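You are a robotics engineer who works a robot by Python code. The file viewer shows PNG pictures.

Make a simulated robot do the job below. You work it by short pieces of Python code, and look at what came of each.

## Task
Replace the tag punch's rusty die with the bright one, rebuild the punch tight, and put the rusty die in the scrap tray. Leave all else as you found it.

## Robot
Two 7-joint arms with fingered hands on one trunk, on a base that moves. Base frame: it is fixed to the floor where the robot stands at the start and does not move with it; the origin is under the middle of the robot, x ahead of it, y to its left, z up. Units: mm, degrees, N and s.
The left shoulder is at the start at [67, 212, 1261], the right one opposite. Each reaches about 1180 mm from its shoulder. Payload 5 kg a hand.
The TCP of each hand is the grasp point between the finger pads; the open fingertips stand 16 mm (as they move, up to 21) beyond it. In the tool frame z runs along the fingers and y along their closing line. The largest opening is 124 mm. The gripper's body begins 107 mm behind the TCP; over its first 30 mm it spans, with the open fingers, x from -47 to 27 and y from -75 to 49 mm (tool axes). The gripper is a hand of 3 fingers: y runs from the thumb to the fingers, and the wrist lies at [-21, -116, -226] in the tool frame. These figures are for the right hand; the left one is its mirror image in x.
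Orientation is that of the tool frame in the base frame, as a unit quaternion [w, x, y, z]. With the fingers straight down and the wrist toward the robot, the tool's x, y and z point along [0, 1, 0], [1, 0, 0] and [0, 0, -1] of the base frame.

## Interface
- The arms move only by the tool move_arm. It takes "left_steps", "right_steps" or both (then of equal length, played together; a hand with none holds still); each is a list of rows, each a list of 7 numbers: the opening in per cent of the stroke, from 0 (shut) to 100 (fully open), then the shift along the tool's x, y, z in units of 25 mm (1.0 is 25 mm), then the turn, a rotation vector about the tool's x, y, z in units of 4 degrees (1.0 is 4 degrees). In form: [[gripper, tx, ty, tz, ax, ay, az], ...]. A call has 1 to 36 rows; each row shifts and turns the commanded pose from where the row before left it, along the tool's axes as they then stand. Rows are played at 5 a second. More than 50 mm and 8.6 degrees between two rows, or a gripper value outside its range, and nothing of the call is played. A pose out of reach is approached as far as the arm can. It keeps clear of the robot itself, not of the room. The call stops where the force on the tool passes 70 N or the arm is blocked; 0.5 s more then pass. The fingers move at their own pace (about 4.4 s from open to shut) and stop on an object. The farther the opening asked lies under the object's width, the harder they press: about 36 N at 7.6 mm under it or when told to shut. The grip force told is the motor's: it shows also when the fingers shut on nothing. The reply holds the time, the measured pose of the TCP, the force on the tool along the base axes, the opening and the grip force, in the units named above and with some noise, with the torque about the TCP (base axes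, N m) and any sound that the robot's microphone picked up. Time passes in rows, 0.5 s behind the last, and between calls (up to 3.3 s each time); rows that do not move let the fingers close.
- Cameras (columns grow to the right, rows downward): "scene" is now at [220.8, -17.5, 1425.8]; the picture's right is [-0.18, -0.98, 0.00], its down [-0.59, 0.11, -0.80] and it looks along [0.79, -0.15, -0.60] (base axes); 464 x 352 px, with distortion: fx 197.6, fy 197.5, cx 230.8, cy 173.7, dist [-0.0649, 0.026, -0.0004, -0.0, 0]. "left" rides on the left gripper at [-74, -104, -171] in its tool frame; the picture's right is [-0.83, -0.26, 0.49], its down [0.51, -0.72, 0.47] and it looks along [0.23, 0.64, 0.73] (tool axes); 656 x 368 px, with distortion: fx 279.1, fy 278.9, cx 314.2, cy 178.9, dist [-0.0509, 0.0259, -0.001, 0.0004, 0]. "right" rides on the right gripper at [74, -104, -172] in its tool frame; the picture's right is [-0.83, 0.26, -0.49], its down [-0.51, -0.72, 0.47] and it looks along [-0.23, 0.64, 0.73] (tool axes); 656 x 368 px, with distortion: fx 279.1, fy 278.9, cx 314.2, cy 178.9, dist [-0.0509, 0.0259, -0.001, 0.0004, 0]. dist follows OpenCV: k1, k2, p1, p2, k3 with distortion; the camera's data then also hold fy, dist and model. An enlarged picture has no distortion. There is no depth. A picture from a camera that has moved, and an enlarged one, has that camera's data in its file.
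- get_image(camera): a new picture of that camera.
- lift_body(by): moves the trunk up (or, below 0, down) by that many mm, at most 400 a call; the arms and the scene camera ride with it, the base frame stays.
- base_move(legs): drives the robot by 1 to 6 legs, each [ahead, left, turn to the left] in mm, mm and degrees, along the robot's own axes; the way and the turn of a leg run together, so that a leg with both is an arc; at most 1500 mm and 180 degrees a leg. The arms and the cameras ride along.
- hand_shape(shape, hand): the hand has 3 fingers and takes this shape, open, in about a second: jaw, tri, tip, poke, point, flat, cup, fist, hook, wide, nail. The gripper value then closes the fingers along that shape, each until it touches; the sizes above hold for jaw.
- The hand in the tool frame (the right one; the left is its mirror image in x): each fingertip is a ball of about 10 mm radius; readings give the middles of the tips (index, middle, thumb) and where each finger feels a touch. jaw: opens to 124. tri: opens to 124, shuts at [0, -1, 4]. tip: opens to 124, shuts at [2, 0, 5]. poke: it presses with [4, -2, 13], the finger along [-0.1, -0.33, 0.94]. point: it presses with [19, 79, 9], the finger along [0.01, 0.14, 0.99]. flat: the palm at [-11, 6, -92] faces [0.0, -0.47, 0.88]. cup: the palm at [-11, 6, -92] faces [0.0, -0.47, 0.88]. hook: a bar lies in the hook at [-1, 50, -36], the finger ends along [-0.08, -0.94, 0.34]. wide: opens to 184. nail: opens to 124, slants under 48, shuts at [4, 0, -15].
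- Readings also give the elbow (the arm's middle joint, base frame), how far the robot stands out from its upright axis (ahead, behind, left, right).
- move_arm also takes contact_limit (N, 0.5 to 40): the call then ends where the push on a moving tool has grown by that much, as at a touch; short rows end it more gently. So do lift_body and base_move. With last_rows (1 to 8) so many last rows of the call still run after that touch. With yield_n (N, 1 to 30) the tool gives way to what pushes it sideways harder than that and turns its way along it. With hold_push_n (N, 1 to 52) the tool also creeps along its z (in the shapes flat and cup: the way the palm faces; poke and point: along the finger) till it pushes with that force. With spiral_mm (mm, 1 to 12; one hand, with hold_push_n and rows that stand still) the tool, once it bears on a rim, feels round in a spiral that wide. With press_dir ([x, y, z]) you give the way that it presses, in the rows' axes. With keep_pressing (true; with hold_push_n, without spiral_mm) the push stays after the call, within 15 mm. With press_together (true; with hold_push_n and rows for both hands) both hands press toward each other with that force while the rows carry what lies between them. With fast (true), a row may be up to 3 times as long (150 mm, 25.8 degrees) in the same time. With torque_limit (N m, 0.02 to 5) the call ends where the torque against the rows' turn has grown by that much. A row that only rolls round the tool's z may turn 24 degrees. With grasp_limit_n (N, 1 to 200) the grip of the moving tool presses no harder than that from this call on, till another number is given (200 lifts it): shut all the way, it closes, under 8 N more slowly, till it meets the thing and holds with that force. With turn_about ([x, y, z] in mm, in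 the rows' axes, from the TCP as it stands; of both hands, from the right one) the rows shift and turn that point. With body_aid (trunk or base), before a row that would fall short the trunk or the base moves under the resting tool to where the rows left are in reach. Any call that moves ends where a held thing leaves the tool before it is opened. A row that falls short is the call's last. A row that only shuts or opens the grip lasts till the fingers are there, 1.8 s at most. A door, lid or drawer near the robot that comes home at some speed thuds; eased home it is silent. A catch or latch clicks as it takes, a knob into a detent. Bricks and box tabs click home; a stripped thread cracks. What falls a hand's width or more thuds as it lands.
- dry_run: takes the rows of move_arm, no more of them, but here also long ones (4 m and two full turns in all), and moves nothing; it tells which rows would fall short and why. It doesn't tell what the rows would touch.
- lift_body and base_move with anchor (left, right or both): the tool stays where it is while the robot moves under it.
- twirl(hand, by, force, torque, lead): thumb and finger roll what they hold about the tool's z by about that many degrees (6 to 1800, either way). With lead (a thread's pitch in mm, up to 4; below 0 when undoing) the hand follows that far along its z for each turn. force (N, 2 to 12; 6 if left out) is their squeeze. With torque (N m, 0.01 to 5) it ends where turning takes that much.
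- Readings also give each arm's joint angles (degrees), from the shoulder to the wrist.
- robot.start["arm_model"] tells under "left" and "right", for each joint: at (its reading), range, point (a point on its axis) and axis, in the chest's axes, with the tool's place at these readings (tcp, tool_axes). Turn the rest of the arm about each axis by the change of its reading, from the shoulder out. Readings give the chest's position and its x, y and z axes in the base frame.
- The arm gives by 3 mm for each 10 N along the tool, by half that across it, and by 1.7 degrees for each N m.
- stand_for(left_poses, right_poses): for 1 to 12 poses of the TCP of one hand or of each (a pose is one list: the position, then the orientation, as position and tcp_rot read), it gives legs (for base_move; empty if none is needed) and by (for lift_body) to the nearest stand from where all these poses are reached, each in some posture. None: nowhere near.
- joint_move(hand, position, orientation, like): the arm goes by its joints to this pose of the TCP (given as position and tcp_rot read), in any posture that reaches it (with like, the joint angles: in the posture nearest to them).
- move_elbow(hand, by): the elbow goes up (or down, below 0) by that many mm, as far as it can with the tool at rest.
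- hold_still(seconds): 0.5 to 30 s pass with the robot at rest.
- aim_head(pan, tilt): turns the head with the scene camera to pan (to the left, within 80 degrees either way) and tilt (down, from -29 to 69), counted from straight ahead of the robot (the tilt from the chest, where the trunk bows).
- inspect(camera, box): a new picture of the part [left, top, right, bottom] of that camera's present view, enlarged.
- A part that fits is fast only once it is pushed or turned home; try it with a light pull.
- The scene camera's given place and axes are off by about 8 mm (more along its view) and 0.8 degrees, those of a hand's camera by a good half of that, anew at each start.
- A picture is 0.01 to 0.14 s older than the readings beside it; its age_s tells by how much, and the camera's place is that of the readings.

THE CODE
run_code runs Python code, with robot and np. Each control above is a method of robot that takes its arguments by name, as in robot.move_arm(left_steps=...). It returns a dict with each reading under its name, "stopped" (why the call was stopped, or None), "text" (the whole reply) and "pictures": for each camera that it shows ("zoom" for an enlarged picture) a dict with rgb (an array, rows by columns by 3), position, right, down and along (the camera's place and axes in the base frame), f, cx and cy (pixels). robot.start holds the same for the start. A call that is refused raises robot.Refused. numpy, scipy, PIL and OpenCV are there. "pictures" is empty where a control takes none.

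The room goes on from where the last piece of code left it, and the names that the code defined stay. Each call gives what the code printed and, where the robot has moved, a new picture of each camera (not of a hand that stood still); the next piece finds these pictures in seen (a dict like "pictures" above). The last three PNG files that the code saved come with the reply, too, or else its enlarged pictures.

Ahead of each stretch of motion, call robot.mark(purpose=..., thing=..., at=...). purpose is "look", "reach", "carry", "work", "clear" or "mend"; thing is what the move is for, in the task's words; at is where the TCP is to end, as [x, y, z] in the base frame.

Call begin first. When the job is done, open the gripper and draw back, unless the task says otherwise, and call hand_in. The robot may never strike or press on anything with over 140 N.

Request:
begin()

```text
The code runs in /workdir/runs/start0.
clock: 0.0
left_position: [819.5, 113.6, 1055.0]
left_tcp_rot: [-0.001, 0.707, 0.707, 0.0]
left_force: [0.8, -0.1, 0.5]
left_ft_torque: [0.01, 0.02, -0.03]
left_opening: 123.5
left_grasp_force: 0.0
left_shape: jaw
left_fingertips: [[-9.1, 70.8, 4.0], [16.5, 71.1, 5.0], [0.3, -72.1, 1.5]]
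left_joint angles: [78.2, 22.2, -32.9, 100.9, 27.6, -101.6, 35.3]
left_elbow: [446.7, 376.6, 1015.4]
right_position: [615.4, -395.6, 1061.4]
right_tcp_rot: [0.001, 0.707, 0.707, 0.0]
right_force: [0.4, 0.7, 0.7]
right_ft_torque: [0.01, 0.02, 0.0]
right_opening: 123.8
right_grasp_force: 0.1
right_shape: jaw
right_fingertips: [[9.0, 70.6, 4.4], [-15.8, 72.3, 4.4], [-0.3, -71.5, 1.9]]
right_joint angles: [53.2, 74.9, -16.9, 126.3, -118.1, 78.8, -139.8]
right_elbow: [164.1, -670.4, 1158.4]
trunk travel left (down, up): [-454.0, 109.0]
robot x, y, heading: [0.1, 0.3, 0.0]
stands out: [915.0, 260.0, 465.0, 763.0]
chest position: [47.5, -0.1, 1270.1]
chest axes: [[0.9044, 0.0, -0.4267], [0.0, 1.0, 0.0], [0.4267, 0.0, 0.9044]]
head pan, tilt: [-10.6, 36.6]
at 0 s; pictures: scene, right, left
```

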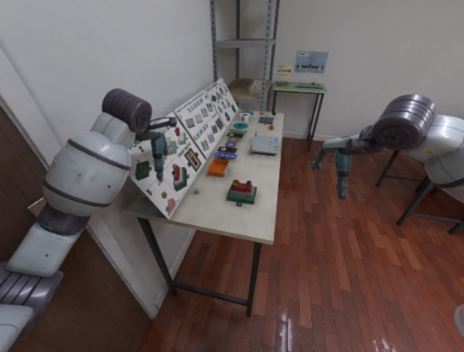

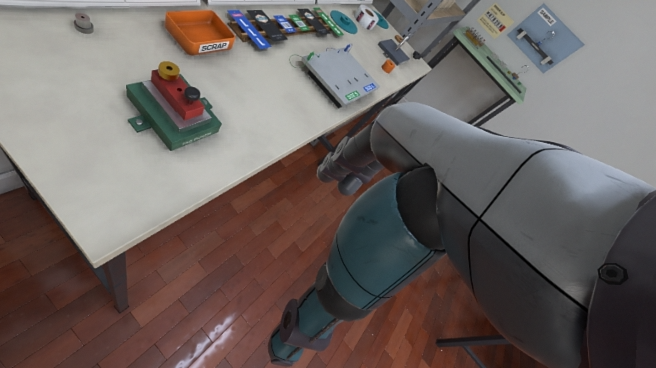

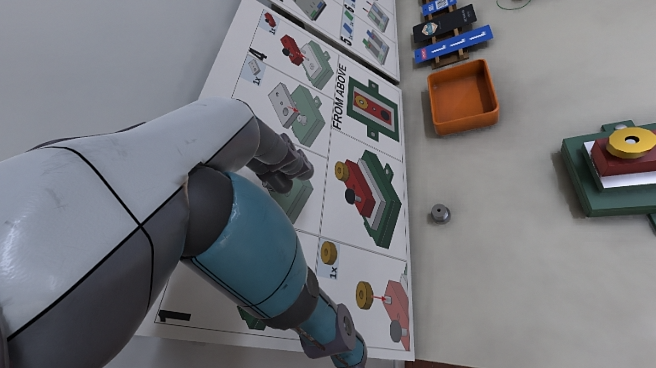

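```python
from PIL import Image
print(robot.start.keys())
for k,v in robot.start['pictures'].items():
    print(k,{a:b for a,b in v.items() if a!='rgb'}, v['rgb'].shape)
print(robot.start['arm_model'])
def ins(cam,box,name):
    r=robot.inspect(camera=cam,box=box)
    p=r['pictures']['zoom']
    Image.fromarray(p['rgb']).save(name)
    print(name,p['rgb'].shape,{a:b for a,b in p.items() if a!='rgb'})
    return p
z1=ins('left',[220,0,420,180],'a.png')
z2=ins('left',[220,170,420,368],'b.png')
z3=ins('right',[110,45,240,160],'c.png')
```

```text
dict_keys(['stopped', 'text', 'clock', 'left_position', 'left_tcp_rot', 'left_force', 'left_ft_torque', 'left_opening', 'left_grasp_force', 'left_shape', 'left_fingertips', 'left_joint angles', 'left_elbow', 'right_position', 'right_tcp_rot', 'right_force', 'right_ft_torque', 'right_opening', 'right_grasp_force', 'right_shape', 'right_fingertips', 'right_joint angles', 'right_elbow', 'trunk travel left (down, up)', 'robot x, y, heading', 'stands out', 'chest position', 'chest axes', 'head pan, tilt', 'pictures', 'arm_model'])
scene {'position': array([ 220.8,  -17.5, 1425.8]), 'right': array([-0.1838, -0.983 ,  0.    ]), 'down': array([-0.5859,  0.1095, -0.8029]), 'along': array([ 0.7893, -0.1476, -0.5961]), 'f': 197.6, 'cx': 230.8, 'cy': 173.7, 'fy': 197.5, 'dist': array([-0.0649,  0.026 , -0.0004, -0.    ,  0.    ]), 'model': 'radial', 'age_s': 0.025} (352, 464, 3)
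right {'position': array([ 511.9, -321.6, 1234. ]), 'right': array([ 0.2618, -0.8299,  0.4926]), 'down': array([-0.7215, -0.5074, -0.4712]), 'along': array([ 0.6411, -0.232 , -0.7316]), 'f': 279.1, 'cx': 314.2, 'cy': 178.9, 'fy': 278.9, 'dist': array([-0.0509,  0.0259, -0.001 ,  0.0004,  0.    ]), 'model': 'radial', 'age_s': 0.021} (368, 656, 3)
left {'position': array([ 715.8,   39.5, 1228.3]), 'right': array([-0.2608, -0.8309, -0.4915]), 'down': array([-0.7231,  0.5054, -0.4708]), 'along': array([ 0.6395,  0.2326, -0.7326]), 'f': 279.1, 'cx': 314.2, 'cy': 178.9, 'fy': 278.9, 'dist': array([-0.0509,  0.0259, -0.001 ,  0.0004,  0.    ]), 'model': 'radial', 'age_s': 0.05} (368, 656, 3)
{'left': {'at': [78.15, 22.19, -32.88, 100.94, 27.59, -101.63, 35.26], 'range': [[-66.0, 170.0], [-23.0, 147.0], [-147.0, 147.0], [2.0, 144.0], [-164.0, 164.0], [-115.0, 115.0], [-172.0, 172.0]], 'point': [[20.0, 127.9, 0.0], [20.0, 211.7, 0.0], [150.1, 265.9, -27.3], [466.9, 374.3, -62.9], [528.9, 304.3, 49.0], [587.2, 134.6, 289.8], [635.9, 134.6, 264.1]], 'axis': [[0.0, -1.0, 0.0], [0.2053, 0.0, 0.9787], [-0.9063, -0.3776, 0.1901], [0.1989, -0.7777, -0.5964], [-0.1942, 0.5652, -0.8018], [-0.2686, -0.8167, -0.5107], [-0.8849, -0.0002, 0.4657]], 'slides': [False, False, False, False, False, False, False], 'tcp': [788.1, 113.3, 135.2], 'tool_axes': [[-0.0003, 1.0, -0.0002], [0.9045, 0.0003, 0.4264], [0.4264, -0.0001, -0.9045]]}, 'right': {'at': [53.15, 74.89, -16.89, 126.31, -118.05, 78.85, -139.85], 'range': [[-66.0, 170.0], [-23.0, 147.0], [-147.0, 147.0], [2.0, 144.0], [-164.0, 164.0], [-115.0, 115.0], [-172.0, 172.0]], 'point': [[20.0, -128.0, 0.0], [20.0, -211.7, 0.0], [49.9, -350.3, -22.4], [148.4, -670.9, -53.3], [244.9, -607.8, 36.0], [401.0, -417.8, 208.3], [449.7, -417.8, 182.8]],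 'axis': [[0.0, -1.0, 0.0], [-0.5997, 0.0, -0.8002], [0.2086, -0.9654, -0.1563], [-0.565, -0.2494, 0.7865], [0.5198, 0.6327, 0.574], [-0.2998, 0.7643, -0.5709], [0.8854, 0.0, -0.4649]], 'slides': [False, False, False, False, False, False, False], 'tcp': [602.0, -396.5, 53.9], 'tool_axes': [[-0.0001, 1.0, 0.0], [0.9041, 0.0001, 0.4273], [0.4273, 0.0, -0.9041]]}}
a.png (373, 656, 3) {'position': array([ 715.8,   39.5, 1228.3]), 'right': array([-0.2608, -0.8309, -0.4915]), 'down': array([-0.7231,  0.5054, -0.4708]), 'along': array([ 0.6395,  0.2326, -0.7326]), 'f': 567.5, 'cx': 316.0, 'cy': 370.7, 'age_s': 0.05}
b.png (373, 656, 3) {'position': array([ 715.8,   39.5, 1228.3]), 'right': array([-0.2608, -0.8309, -0.4915]), 'down': array([-0.7231,  0.5054, -0.4708]), 'along': array([ 0.6395,  0.2326, -0.7326]), 'f': 513.4, 'cx': 317.1, 'cy': 16.2, 'age_s': 0.05}
c.png (373, 656, 3) {'position': array([ 511.9, -321.6, 1234. ]), 'right': array([ 0.2618, -0.8299,  0.4926]), 'down': array([-0.7215, -0.5074, -0.4712]), 'along': array([ 0.6411, -0.232 , -0.7316]), 'f': 881.8, 'cx': 776.2, 'cy': 432.9, 'age_s': 0.021}
at 0 s; pictures: a.png, b.png, c.png
```

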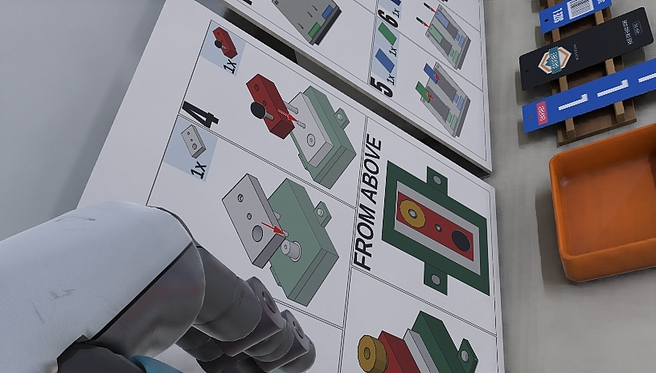

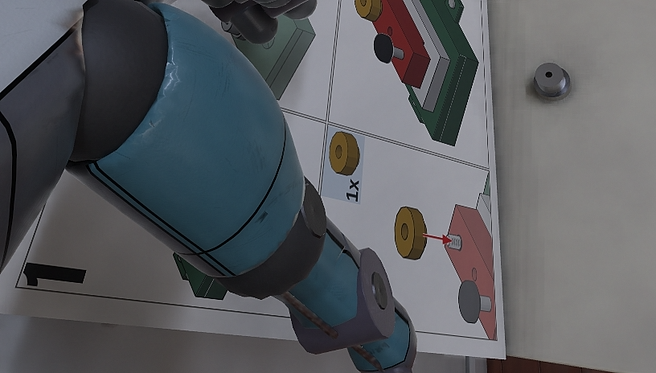

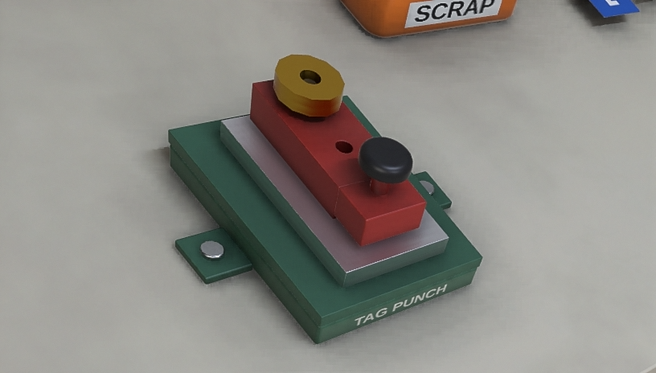

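```python
z4=ins('scene',[120,100,220,225],'a.png')
z5=ins('scene',[200,165,275,220],'b.png')
z6=ins('left',[545,105,656,235],'c.png')
```

```text
a.png (354, 464, 3) {'position': array([ 220.8,  -17.5, 1425.8]), 'right': array([-0.1838, -0.983 ,  0.    ]), 'down': array([-0.5859,  0.1095, -0.8029]), 'along': array([ 0.7893, -0.1476, -0.5961]), 'f': 546.9, 'cx': 404.1, 'cy': 209.0, 'age_s': 0.025}
b.png (354, 464, 3) {'position': array([ 220.8,  -17.5, 1425.8]), 'right': array([-0.1838, -0.983 ,  0.    ]), 'down': array([-0.5859,  0.1095, -0.8029]), 'along': array([ 0.7893, -0.1476, -0.5961]), 'f': 1214.6, 'cx': 190.2, 'cy': 60.6, 'age_s': 0.025}
c.png (373, 656, 3) {'position': array([ 715.8,   39.5, 1228.3]), 'right': array([-0.2608, -0.8309, -0.4915]), 'down': array([-0.7231,  0.5054, -0.4708]), 'along': array([ 0.6395,  0.2326, -0.7326]), 'f': 780.6, 'cx': -319.7, 'cy': 211.0, 'age_s': 0.05}
at 0 s; pictures: a.png, b.png, c.png
```

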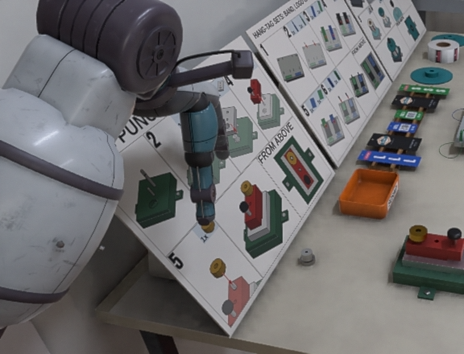

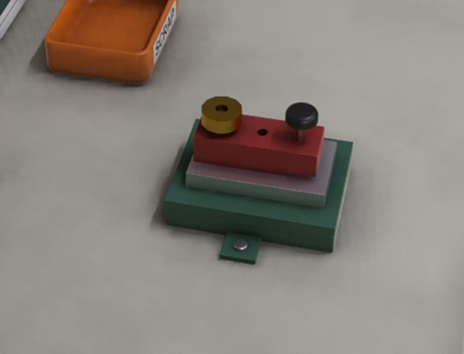

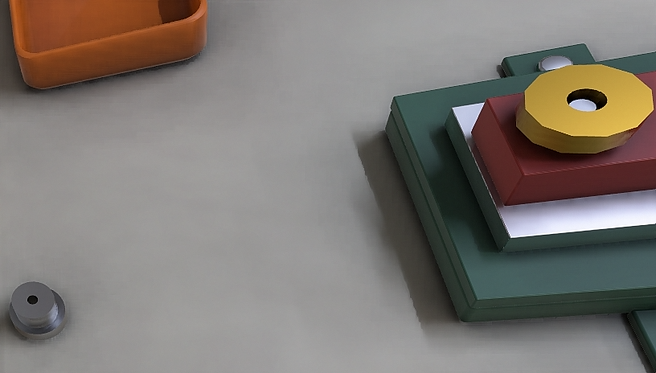

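```python
z7=ins('left',[255,5,345,95],'a.png')
z8=ins('left',[240,55,335,150],'b.png')
z9=ins('left',[410,195,470,232],'c.png')
```

```text
a.png (373, 656, 3) {'position': array([ 715.8,   39.5, 1228.3]), 'right': array([-0.2608, -0.8309, -0.4915]), 'down': array([-0.7231,  0.5054, -0.4708]), 'along': array([ 0.6395,  0.2326, -0.7326]), 'f': 1125.5, 'cx': 386.5, 'cy': 712.8, 'age_s': 0.05}
b.png (373, 656, 3) {'position': array([ 715.8,   39.5, 1228.3]), 'right': array([-0.2608, -0.8309, -0.4915]), 'down': array([-0.7231,  0.5054, -0.4708]), 'along': array([ 0.6395,  0.2326, -0.7326]), 'f': 1079.6, 'cx': 432.6, 'cy': 484.7, 'age_s': 0.05}
c.png (373, 656, 3) {'position': array([ 715.8,   39.5, 1228.3]), 'right': array([-0.2608, -0.8309, -0.4915]), 'down': array([-0.7231,  0.5054, -0.4708]), 'along': array([ 0.6395,  0.2326, -0.7326]), 'f': 2755.1, 'cx': -928.3, 'cy': -160.5, 'age_s': 0.05}
at 0 s; pictures: a.png, b.png, c.png
```

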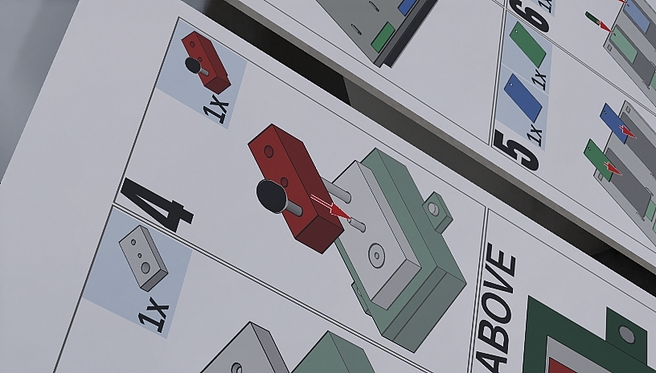

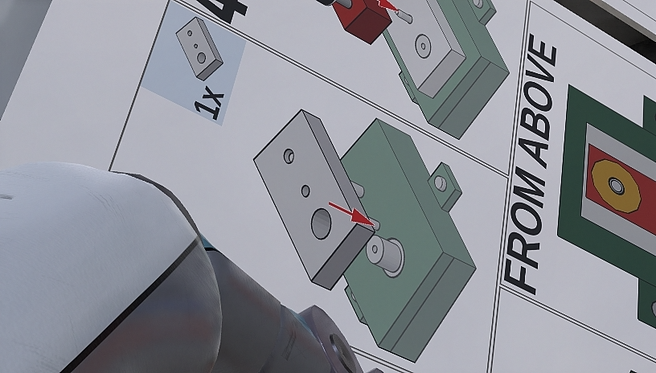

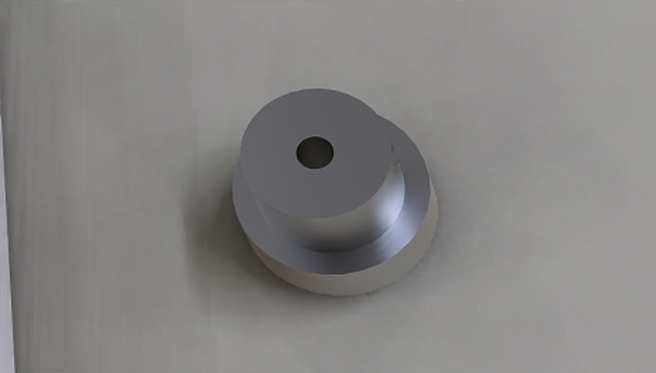

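```python
import cv2
from scipy.spatial.transform import Rotation as Rot
np.set_printoptions(precision=2,suppress=True,linewidth=160)
def ins(cam,box,name=None,scale=2):
    r=robot.inspect(camera=cam,box=[int(b) for b in box])
    p=r['pictures']['zoom']
    if name:
        im=Image.fromarray(p['rgb'])
        im=im.resize((im.width*scale,im.height*scale),Image.BICUBIC); im.save(name)
    return p
def ray(p,uv):
    u,v=uv
    fy=p.get('fy',p['f'])
    x=(u-p['cx'])/p['f']; y=(v-p['cy'])/fy
    if p.get('dist') is not None:
        K=np.array([[p['f'],0,p['cx']],[0,fy,p['cy']],[0,0,1]])
        x,y=cv2.undistortPoints(np.array([[[u,v]]],float),K,np.array(p['dist']))[0,0]
    d=np.array(p['along'])+x*np.array(p['right'])+y*np.array(p['down'])
    return np.array(p['position'],float),d/np.linalg.norm(d)
def s2(uv,s=2): return ((uv[0]+.5)/s-.5,(uv[1]+.5)/s-.5)
def proj(p,X):
    X=np.atleast_2d(np.array(X,float))-p['position']
    c=np.stack([X@p['right'],X@p['down'],X@p['along']],1)
    x=c[:,0]/c[:,2];y=c[:,1]/c[:,2]
    if p.get('dist') is not None:
        k1,k2,p1,p2,k3=p['dist'];r2=x*x+y*y
        f=1+k1*r2+k2*r2*r2+k3*r2**3
        x,y=x*f+2*p1*x*y+p2*(r2+2*x*x),y*f+p1*(r2+2*y*y)+2*p2*x*y
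    return np.stack([p['cx']+p['f']*x,p['cy']+p.get('fy',p['f'])*y],1)
def tri(obs):
    A=np.zeros((3,3));b=np.zeros(3);rs=[]
    for p,uv in obs:
        o,d=ray(p,uv);M=np.eye(3)-np.outer(d,d);A+=M;b+=M@o;rs.append((o,M))
    X=np.linalg.solve(A,b)
    return X,[float(np.round(np.linalg.norm(M@(X-o)),1)) for o,M in rs]
def onz(p,uv,z):
    o,d=ray(p,uv);return o+d*(z-o[2])/d[2]
zS=ins('scene',[212,170,272,215],'a.png')
zR=ins('right',[118,55,230,155],'b.png')
zL=ins('left',[555,110,656,230],'c.png')
```

```text
at 0 s; pictures: a.png, b.png, c.png
```

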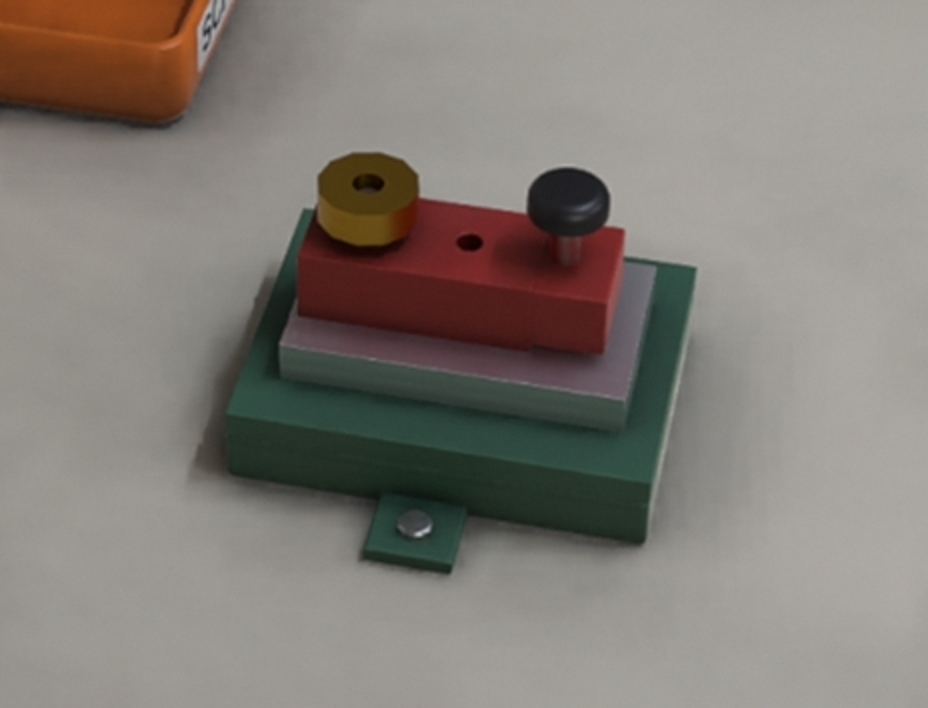

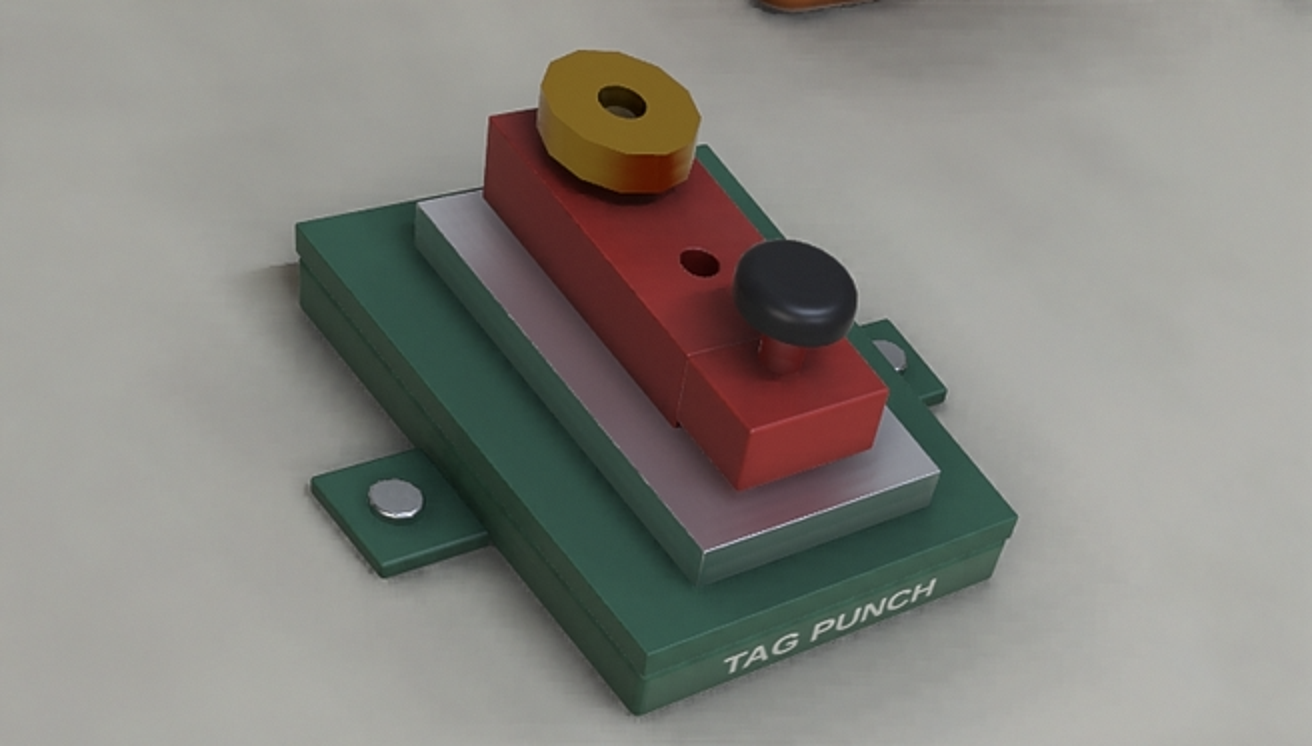

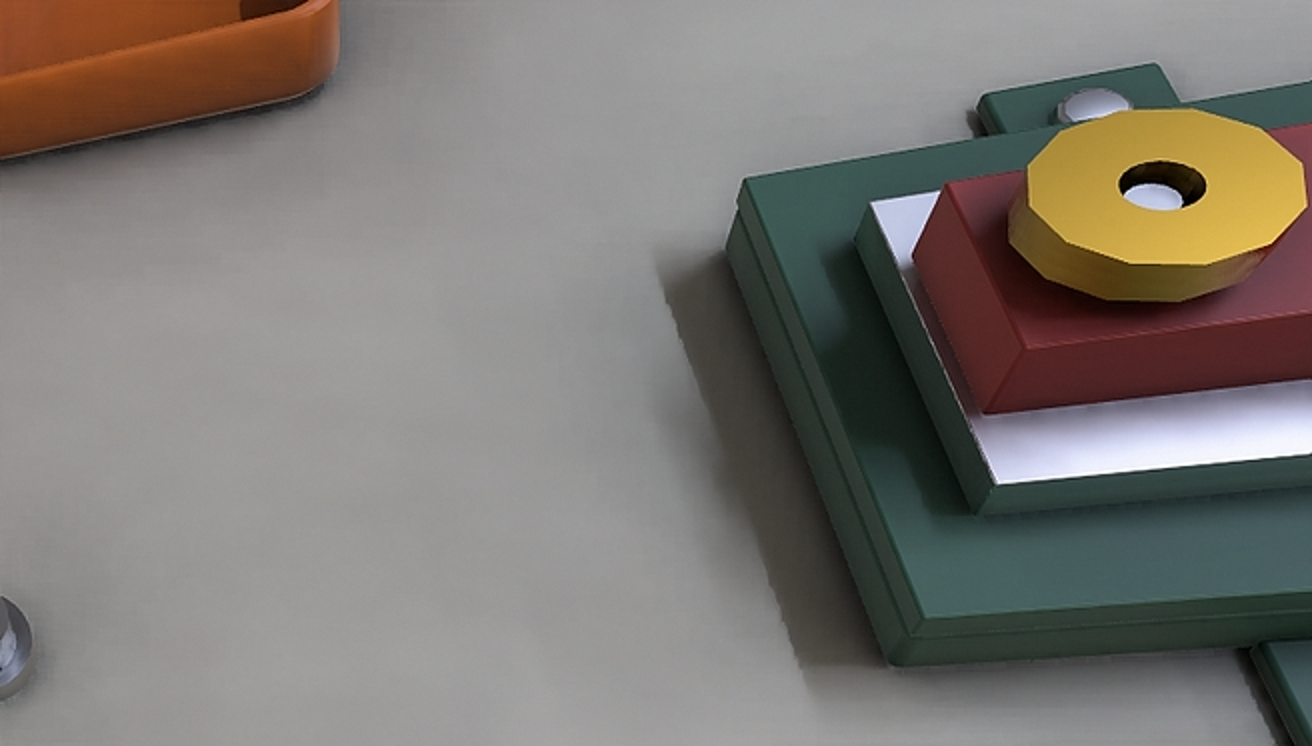

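```python
pts={
'nut':[(zS,(368,183)),(zR,(621,101)),(zL,(1162,185))],
'b_nl':[(zS,(228,411)),(zR,(297,224)),(zL,(925,619))],
'b_fl':[(zS,(304,210)),(zR,(705,145)),(zL,(745,179))],
'b_nr':[(zS,(650,482)),(zR,(646,657))],
'b_fr':[(zS,(697,267)),(zR,(1017,516))],
'p_nl':[(zS,(280,344)),(zR,(417,204)),(zL,(996,485))],
'p_nr':[(zS,(627,398)),(zR,(703,553))],
'p_fr':[(zS,(656,266)),(zR,(940,472))],
'h_nl':[(zS,(299,255)),(zR,(490,117)),(zL,(1027,348))],
'h_nr':[(zS,(608,302)),(zR,(750,430))],
'h_fr':[(zS,(625,229)),(zR,(887,391))],
'dow':[(zS,(469,242)),(zR,(699,262))],
'knob':[(zS,(568,193)),(zR,(797,280))],
'bolt':[(zS,(414,521)),(zR,(396,496))],
'bb_nr':[(zS,(645,543)),(zR,(637,715))],
'bb_nl':[(zS,(231,472)),(zR,(301,305)),(zL,(893,667))],
}
for k,o in pts.items():
    o=[(p,s2(uv)) for p,uv in o]
    print(k,*tri(o), ' RL:' , (tri(o[1:]) if len(o)==3 else ''))
zSd=ins('scene',[175,175,215,205],'a.png')
zRd=ins('right',[55,0,115,40],'b.png')
zLd=ins('left',[405,45,525,235],'c.png')
```

```text
nut [ 825.6  -156.91  922.5 ] [6.2, 4.7, 2.5]  RL: (array([ 824.51, -160.29,  919.97]), [1.1, 1.1])
b_nl [ 797.41 -113.21  873.43] [5.9, 4.6, 1.8]  RL: (array([ 796.46, -115.67,  869.66]), [0.4, 0.4])
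b_fl [ 878.27 -149.94  872.17] [6.1, 4.6, 2.7]  RL: (array([ 877.45, -153.02,  869.71]), [1.7, 1.7])
b_nr [ 755.08 -214.74  868.7 ] [5.7, 5.7]  RL: 
b_fr [ 839.55 -252.2   865.01] [5.2, 5.2]  RL: 
p_nl [ 808.13 -129.69  885.11] [6.2, 4.7, 2.1]  RL: (array([ 807.11, -132.62,  881.75]), [0.7, 0.7])
p_nr [ 774.98 -212.96  880.41] [5.4, 5.4]  RL: 
p_fr [ 828.56 -236.14  876.94] [5.3, 5.3]  RL: 
h_nl [ 818.1  -136.72  906.92] [6.0, 4.5, 2.3]  RL: (array([ 817.07, -139.79,  904.11]), [0.9, 0.9])
h_nr [ 790.7  -210.28  900.99] [4.8, 4.8]  RL: 
h_fr [ 820.52 -223.27  898.98] [5.0, 5.0]  RL: 
dow [ 822.84 -180.47  899.41] [4.7, 4.7]  RL: 
knob [ 812.73 -203.85  920.9 ] [4.6, 4.6]  RL: 
bolt [ 769.02 -155.42  852.41] [5.1, 5.1]  RL: 
bb_nr [ 755.58 -215.    846.64] [5.2, 5.2]  RL: 
bb_nl [ 797.6  -113.77  850.88] [5.9, 4.7, 1.7]  RL: (array([ 796.7 , -116.15,  846.81]), [0.5, 0.5])
at 0 s; pictures: a.png, b.png, c.png
```

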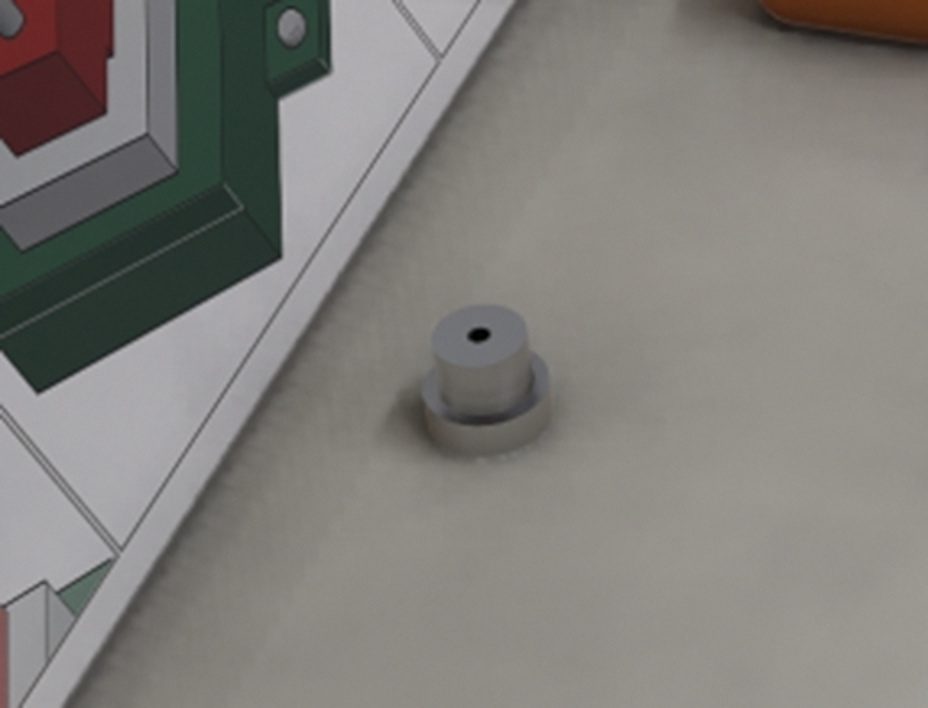

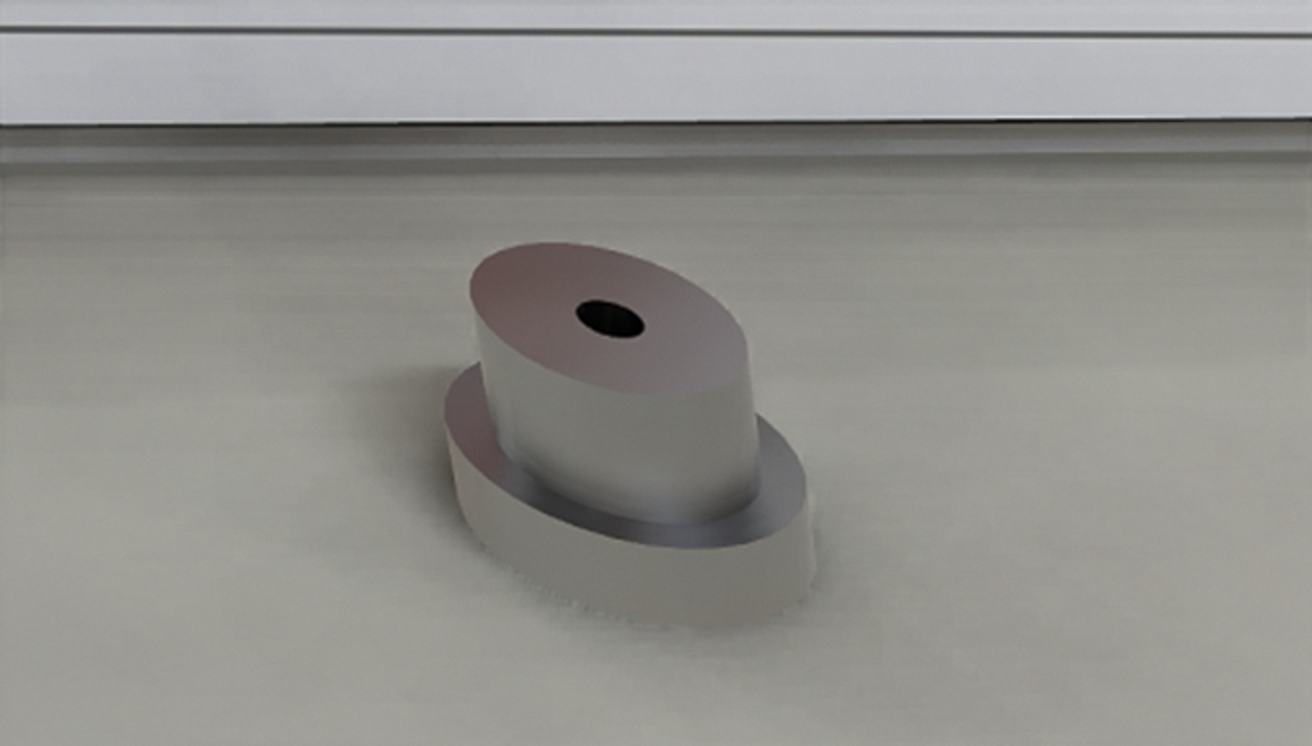

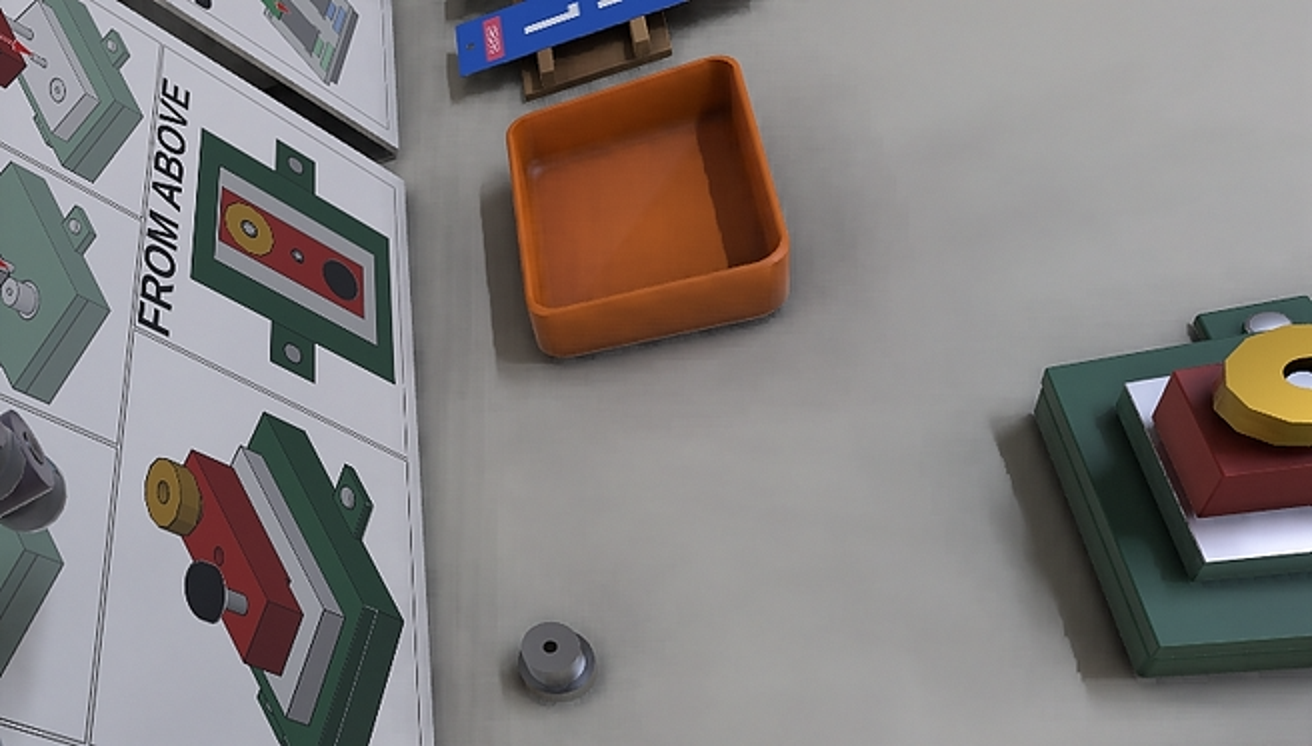

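```python
print('die',tri([(zRd,s2((610,318))),(zLd,s2((550,647)))]), tri([(zRd,s2((610,318))),(z9,(315,152))]))
for k,z in [('b_nl',869.7),('b_fl',869.7),('b_nr',869.7),('b_fr',869.7),('p_nl',881.7),('p_nr',881.7),('p_fr',881.7),('h_nl',904),('h_nr',904),('h_fr',904),('dow',904),('knob',925),('nut',920),('bb_nr',847)]:
    print(k,onz(zR,s2(pts[k][1][1]),z))
P=robot.start['pictures']
for uv in [(95,266),(430,70),(0,143),(200,203)]: print('table R',onz(P['right'],uv,847))
for uv in [(273,241),(122,209),(283,114),(170,219),(205,161)]: print('table S',onz(P['scene'],uv,847))
for uv in [(415,360),(401,88)]: print('poster L',onz(P['left'],uv,847))
for uv in [(510,125),(735,58),(790,260),(532,315)]: print('tray L',onz(zLd,s2(uv),877))
for uv in [(550,358),(785,310)]: print('tray Lb',onz(zLd,s2(uv),847))
a=ins('scene',[100,100,300,330],'a.png')
b=ins('right',[140,0,300,70],'b.png')
c=ins('scene',[264,90,464,352],'c.png')
```

```text
die (array([874.54,   9.24, 862.25]), [1.1, 1.1]) (array([874.43,   9.14, 862.37]), [1.1, 1.1])
b_nl [ 795.96 -115.6   869.7 ]
b_fl [ 875.3  -152.78  869.7 ]
b_nr [ 748.15 -218.07  869.7 ]
b_fr [ 828.91 -255.15  869.7 ]
p_nl [ 806.31 -132.44  881.7 ]
p_nr [ 767.79 -216.12  881.7 ]
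p_fr [ 817.74 -239.53  881.7 ]
h_nl [ 816.09 -139.58  904.  ]
h_nr [ 782.33 -213.63  904.  ]
h_fr [ 809.52 -226.94  904.  ]
dow [ 812.52 -184.81  904.  ]
knob [ 802.7  -207.59  925.  ]
nut [ 823.03 -160.16  920.  ]
bb_nr [ 749.72 -217.91  847.  ]
table R [ 571.93 -238.8   847.  ]
table R [1697.13 -756.43  847.  ]
table R [647.45 -74.54 847.  ]
table R [ 698.23 -295.31  847.  ]
table S [ 584.21 -231.09  847.  ]
table S [833.14 313.33 847.  ]
table S [1736.04 -748.26  847.  ]
table S [746.8  117.99 847.  ]
table S [1125.61  -45.28  847.  ]
poster L [735.34 120.88 847.  ]
poster L [1130.02  -61.54  847.  ]
tray L [1086.64  -99.21  877.  ]
tray L [1049.78 -173.82  877.  ]
tray L [ 954.06 -128.63  877.  ]
tray L [990.95 -54.11 877.  ]
tray Lb [990.76 -56.23 847.  ]
tray Lb [ 956.32 -128.44  847.  ]
at 0 s; pictures: a.png, b.png, c.png
```

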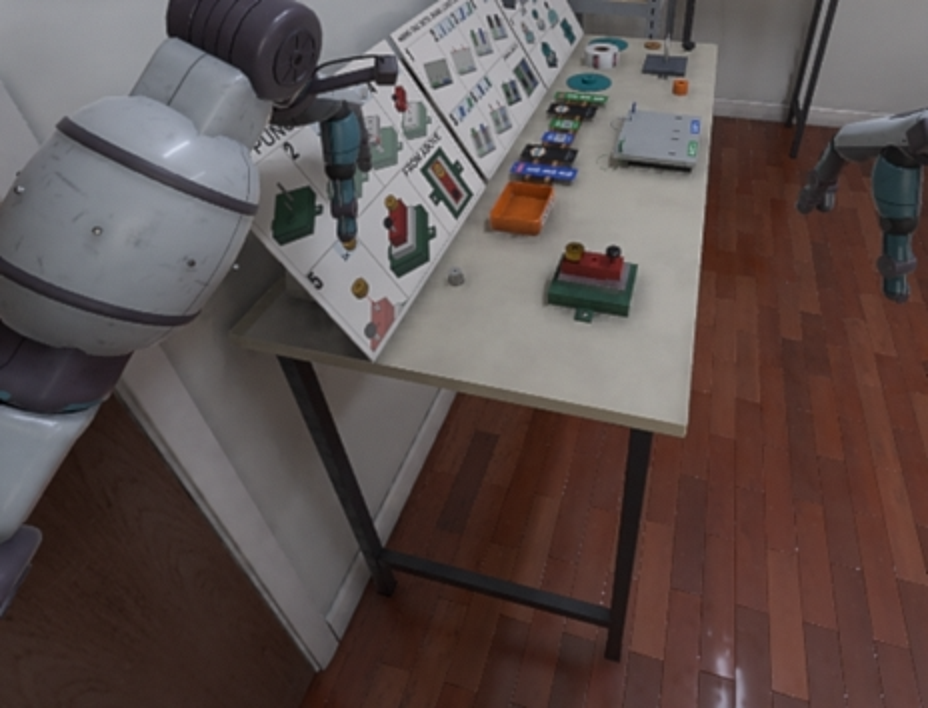

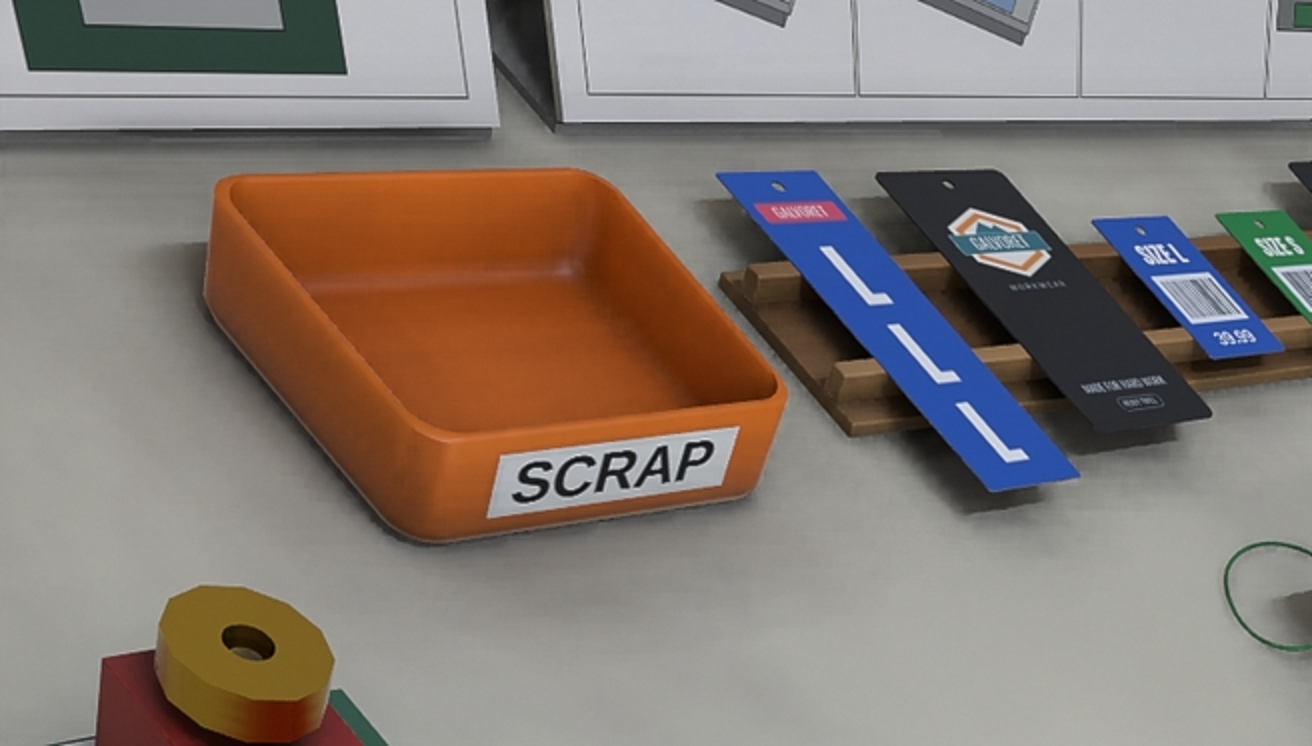

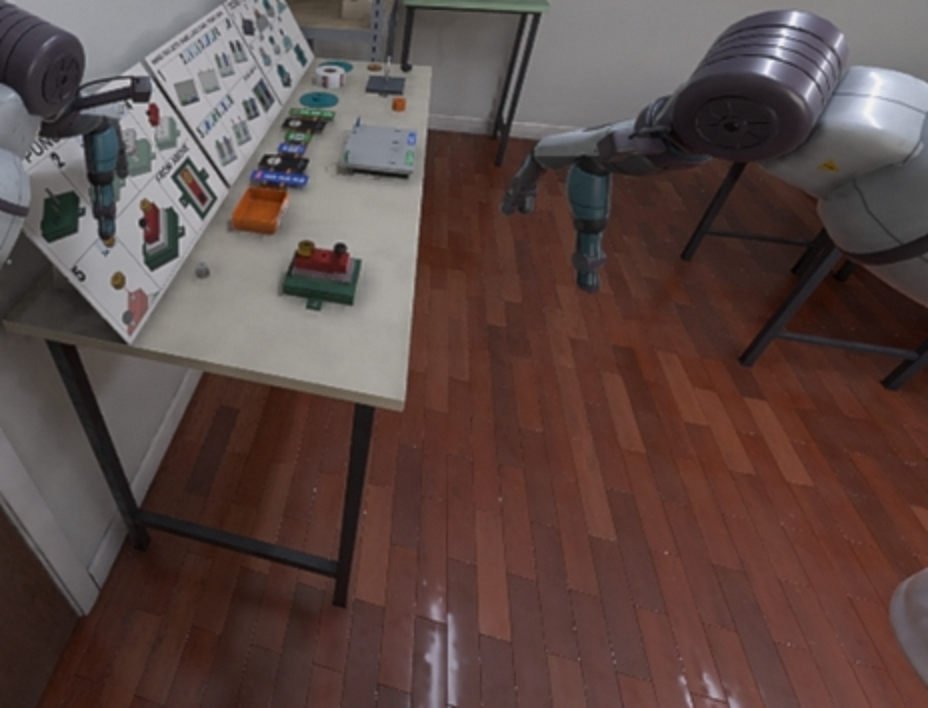

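```python
a=ins('left',[345,265,420,345],'a.png')
zRn=ins('right',[145,55,205,90],'b.png')
c=ins('scene',[128,155,162,185],'c.png')
```

```text
at 0 s; pictures: a.png, b.png, c.png
```

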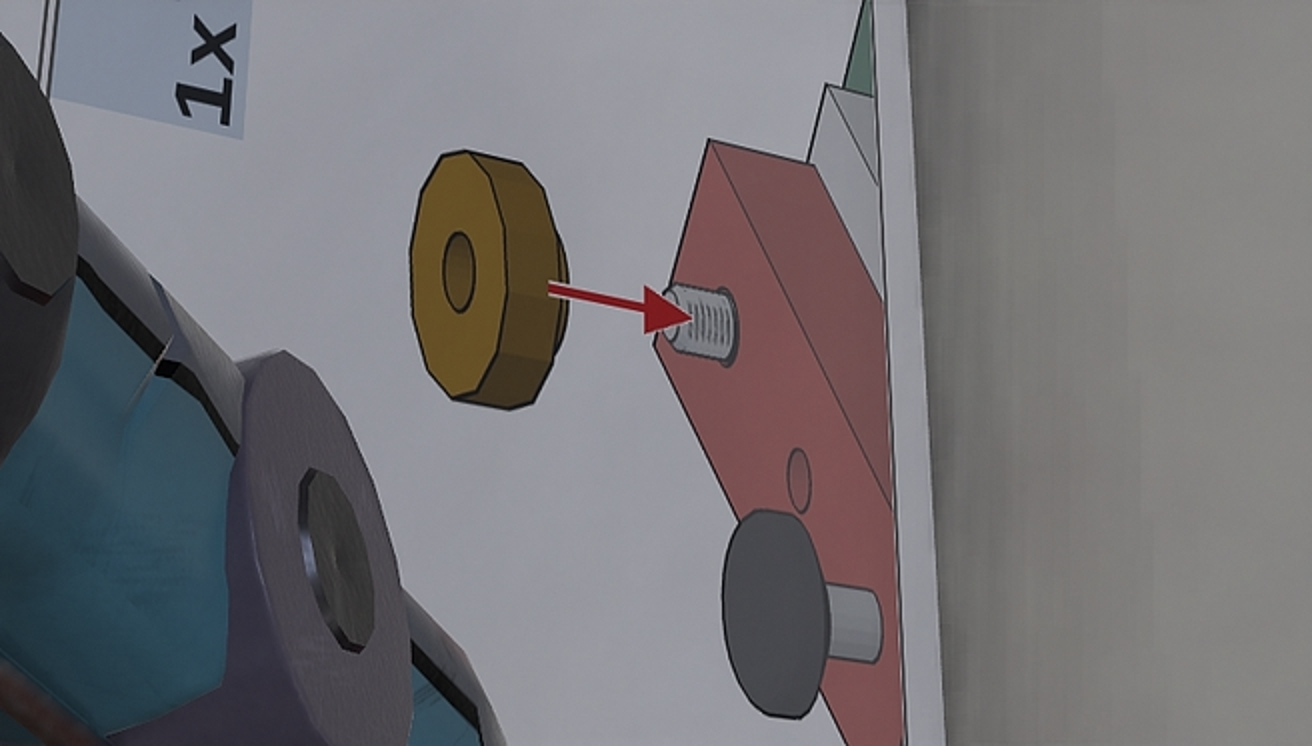

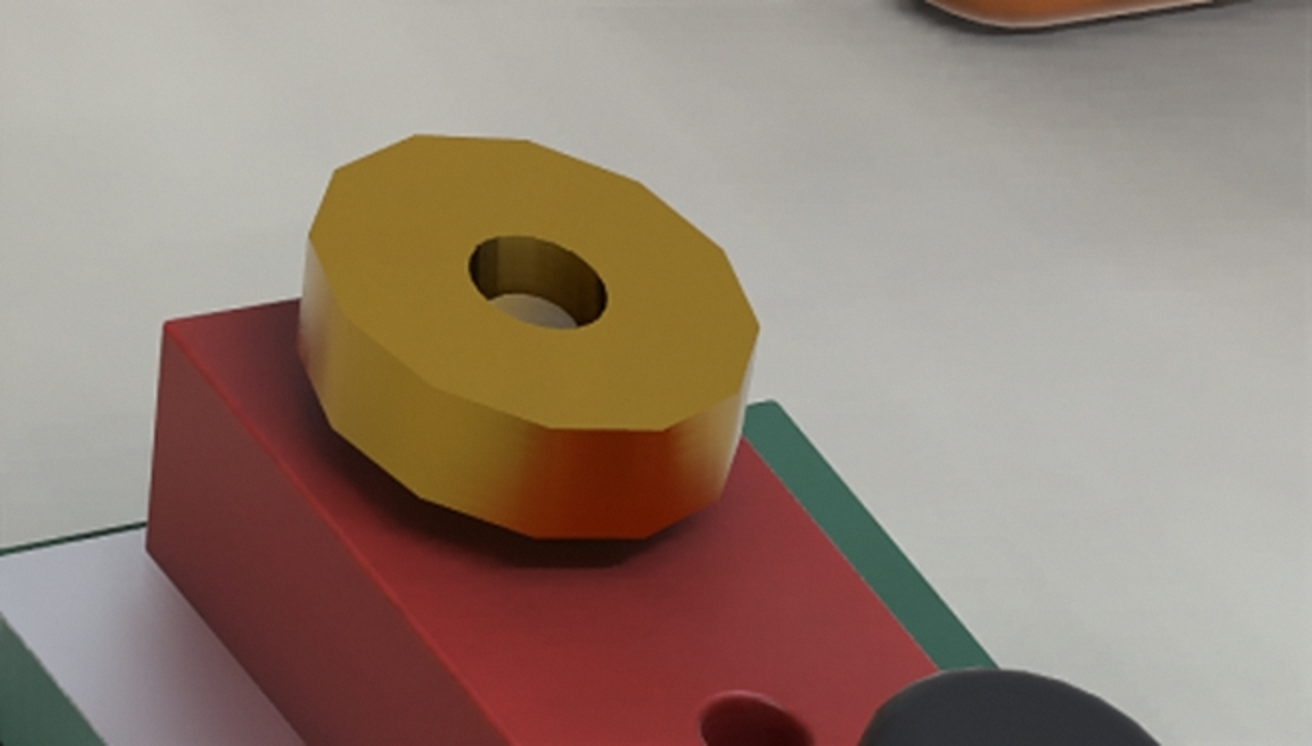

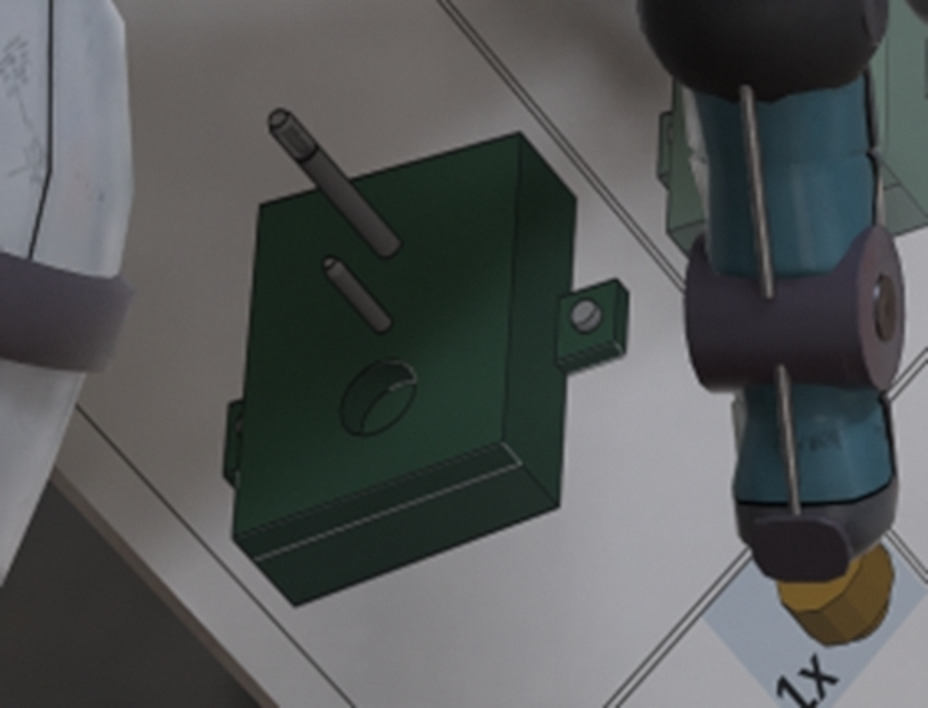

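```python
from scipy.spatial.transform import Slerp
from scipy.interpolate import CubicSpline
ST=dict(robot.start)
def upd(r):
    ST.update({k:v for k,v in r.items() if k!='pictures'}); return r
def q2R(q): return Rot.from_quat([q[1],q[2],q[3],q[0]])
def R2q(R): q=R.as_quat(); return [q[3],q[0],q[1],q[2]]
def Ryaw(deg):
    a=np.radians(deg); y=np.array([np.cos(a),np.sin(a),0]); z=np.array([0,0,-1.]); x=np.cross(y,z)
    return Rot.from_matrix(np.stack([x,y,z],1))
def pose(h): return np.array(ST[h+'_position'],float), q2R(ST[h+'_tcp_rot'])
YAW=-25.0
U=np.array([np.cos(np.radians(YAW)),np.sin(np.radians(YAW)),0]); V=np.array([-U[1],U[0],0]); Z=np.array([0,0,1.])
C0=np.array([813.,-185.,0])
def W(u,v,z): return C0+u*U+v*V+z*Z
def T(X): X=np.array(X,float)-C0; return np.array([X@U,X@V,X[...,2]]).T
def rows_from(p0,R0,poses,gs):
    rows=[];p,R=p0,R0
    for (p1,R1),g in zip(poses,gs):
        d=R.inv().apply(p1-p)/25; a=np.degrees((R.inv()*R1).as_rotvec())/4
        rows.append([float(g),*map(float,d),*map(float,a)]); p,R=p1,R1
    return rows
def rounded(pts,rad):
    pts=[np.array(p,float) for p in pts]; out=[pts[0]]
    for i in range(1,len(pts)-1):
        a,b,c=pts[i-1:i+2]; la=np.linalg.norm(b-a); lc=np.linalg.norm(c-b)
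        r=rad[i-1] if hasattr(rad,'__len__') else rad
        ra=min(r,la*(1 if i==1 else .5)); rc=min(r,lc*(1 if i==len(pts)-2 else .5))
        s=b+(a-b)/la*ra; e=b+(c-b)/lc*rc
        for t in np.linspace(0,1,20): out.append((1-t)**2*s+2*t*(1-t)*b+t*t*e)
    out.append(pts[-1]); return np.array(out)
def plan(h,way,R1=None,g=None,g0=None,step=30,rad=30,rspan=(0,1),gspan=(0,.6),start=None):
    p0,R0=start if start else pose(h)
    if R1 is None: R1=R0
    pl=rounded([p0]+list(way),rad); s=np.r_[0,np.cumsum(np.linalg.norm(np.diff(pl,axis=0),axis=1))]; L=s[-1]
    ang=np.degrees((R0.inv()*R1).magnitude())
    n=int(min(36,max(2,np.ceil(L/step*1.5),np.ceil(ang/6*1.5/(rspan[1]-rspan[0])))))
    t=np.arange(1,n+1)/n; e=t*t*(3-2*t)
    sl=Slerp([0,1],Rot.concatenate([R0,R1]))
    poses=[(np.array([np.interp(x*L,s,pl[:,k]) for k in range(3)]), sl(np.clip((x-rspan[0])/(rspan[1]-rspan[0]),0,1))) for x in e]
    if g0 is None: gs=[g]*n
    else: gs=[g0+(g-g0)*np.clip((x-gspan[0])/(gspan[1]-gspan[0]),0,1) for x in e]
    return rows_from(p0,R0,poses,gs)
def show(r,h):
    p,R=pose(h); e=np.degrees((Ryaw(YAW).inv()*R).as_rotvec()); F=np.array(r[h+'_force'])
    print('stopped:',r['stopped'],'| t',r.get('clock'))
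    print(' pos',p,'uvz',T(p),'rot',e,'F(uvz)',np.array([F@U,F@V,F[2]]),'M',r[h+'_ft_torque'],'open',r[h+'_opening'],'grip',r[h+'_grasp_force'])
    print(' tips',r[h+'_fingertips'],'joints',r[h+'_joint angles'])
    for k in r:
        if k not in robot.start: print('  ',k,':',r[k])
def mv(h,rows,**kw):
    r=upd(robot.move_arm(**{h+'_steps':rows},**kw)); show(r,h); return r
NUT=np.array([824.5,-160.3,920.])
print(T(NUT),T([874.5,9.2,862]),T([1020,-114,877]),T([571.9,-238.8,847]),T([735.3,120.9,847]))
rows=plan('left',[NUT+[0,20,110],NUT+[0,0,35]],Ryaw(YAW),g=45,step=35,rad=80)
print(len(rows)); print(robot.dry_run(left_steps=rows)['text'])
for uv in [(417,134),(527,141),(638,182),(724,250),(759,326),(738,390),(663,430),(553,428),(437,387),(309,236),(336,170)]:
    print(T(onz(zRn,s2(uv),920))-T(onz(zRn,s2((538,282)),920)))
```

```text
[ -0.02  27.25 920.  ] [-26.33 202.   862.  ] [157.6  151.83 877.  ] [-195.77 -150.65  847.  ] [-199.7  244.4  847. ]
14
every row is in reach
left fingertips at the last pose, as now bent (base frame): [[885.0, -199.0, 953.0], [895.0, -176.0, 952.0], [759.0, -130.0, 954.0]]
[ 0.05 13.75  0.  ]
[ 6.75 11.75  0.  ]
[11.81  6.84  0.  ]
[13.79 -0.04  0.  ]
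[11.95 -6.83  0.  ]
[  7.12 -11.72   0.  ]
[  0.2  -13.75   0.  ]
[ -6.58 -11.9    0.  ]
[-11.64  -6.94   0.  ]
[-11.88   6.84   0.  ]
[-6.89 11.83  0.  ]
at 0 s; pictures: scene
```

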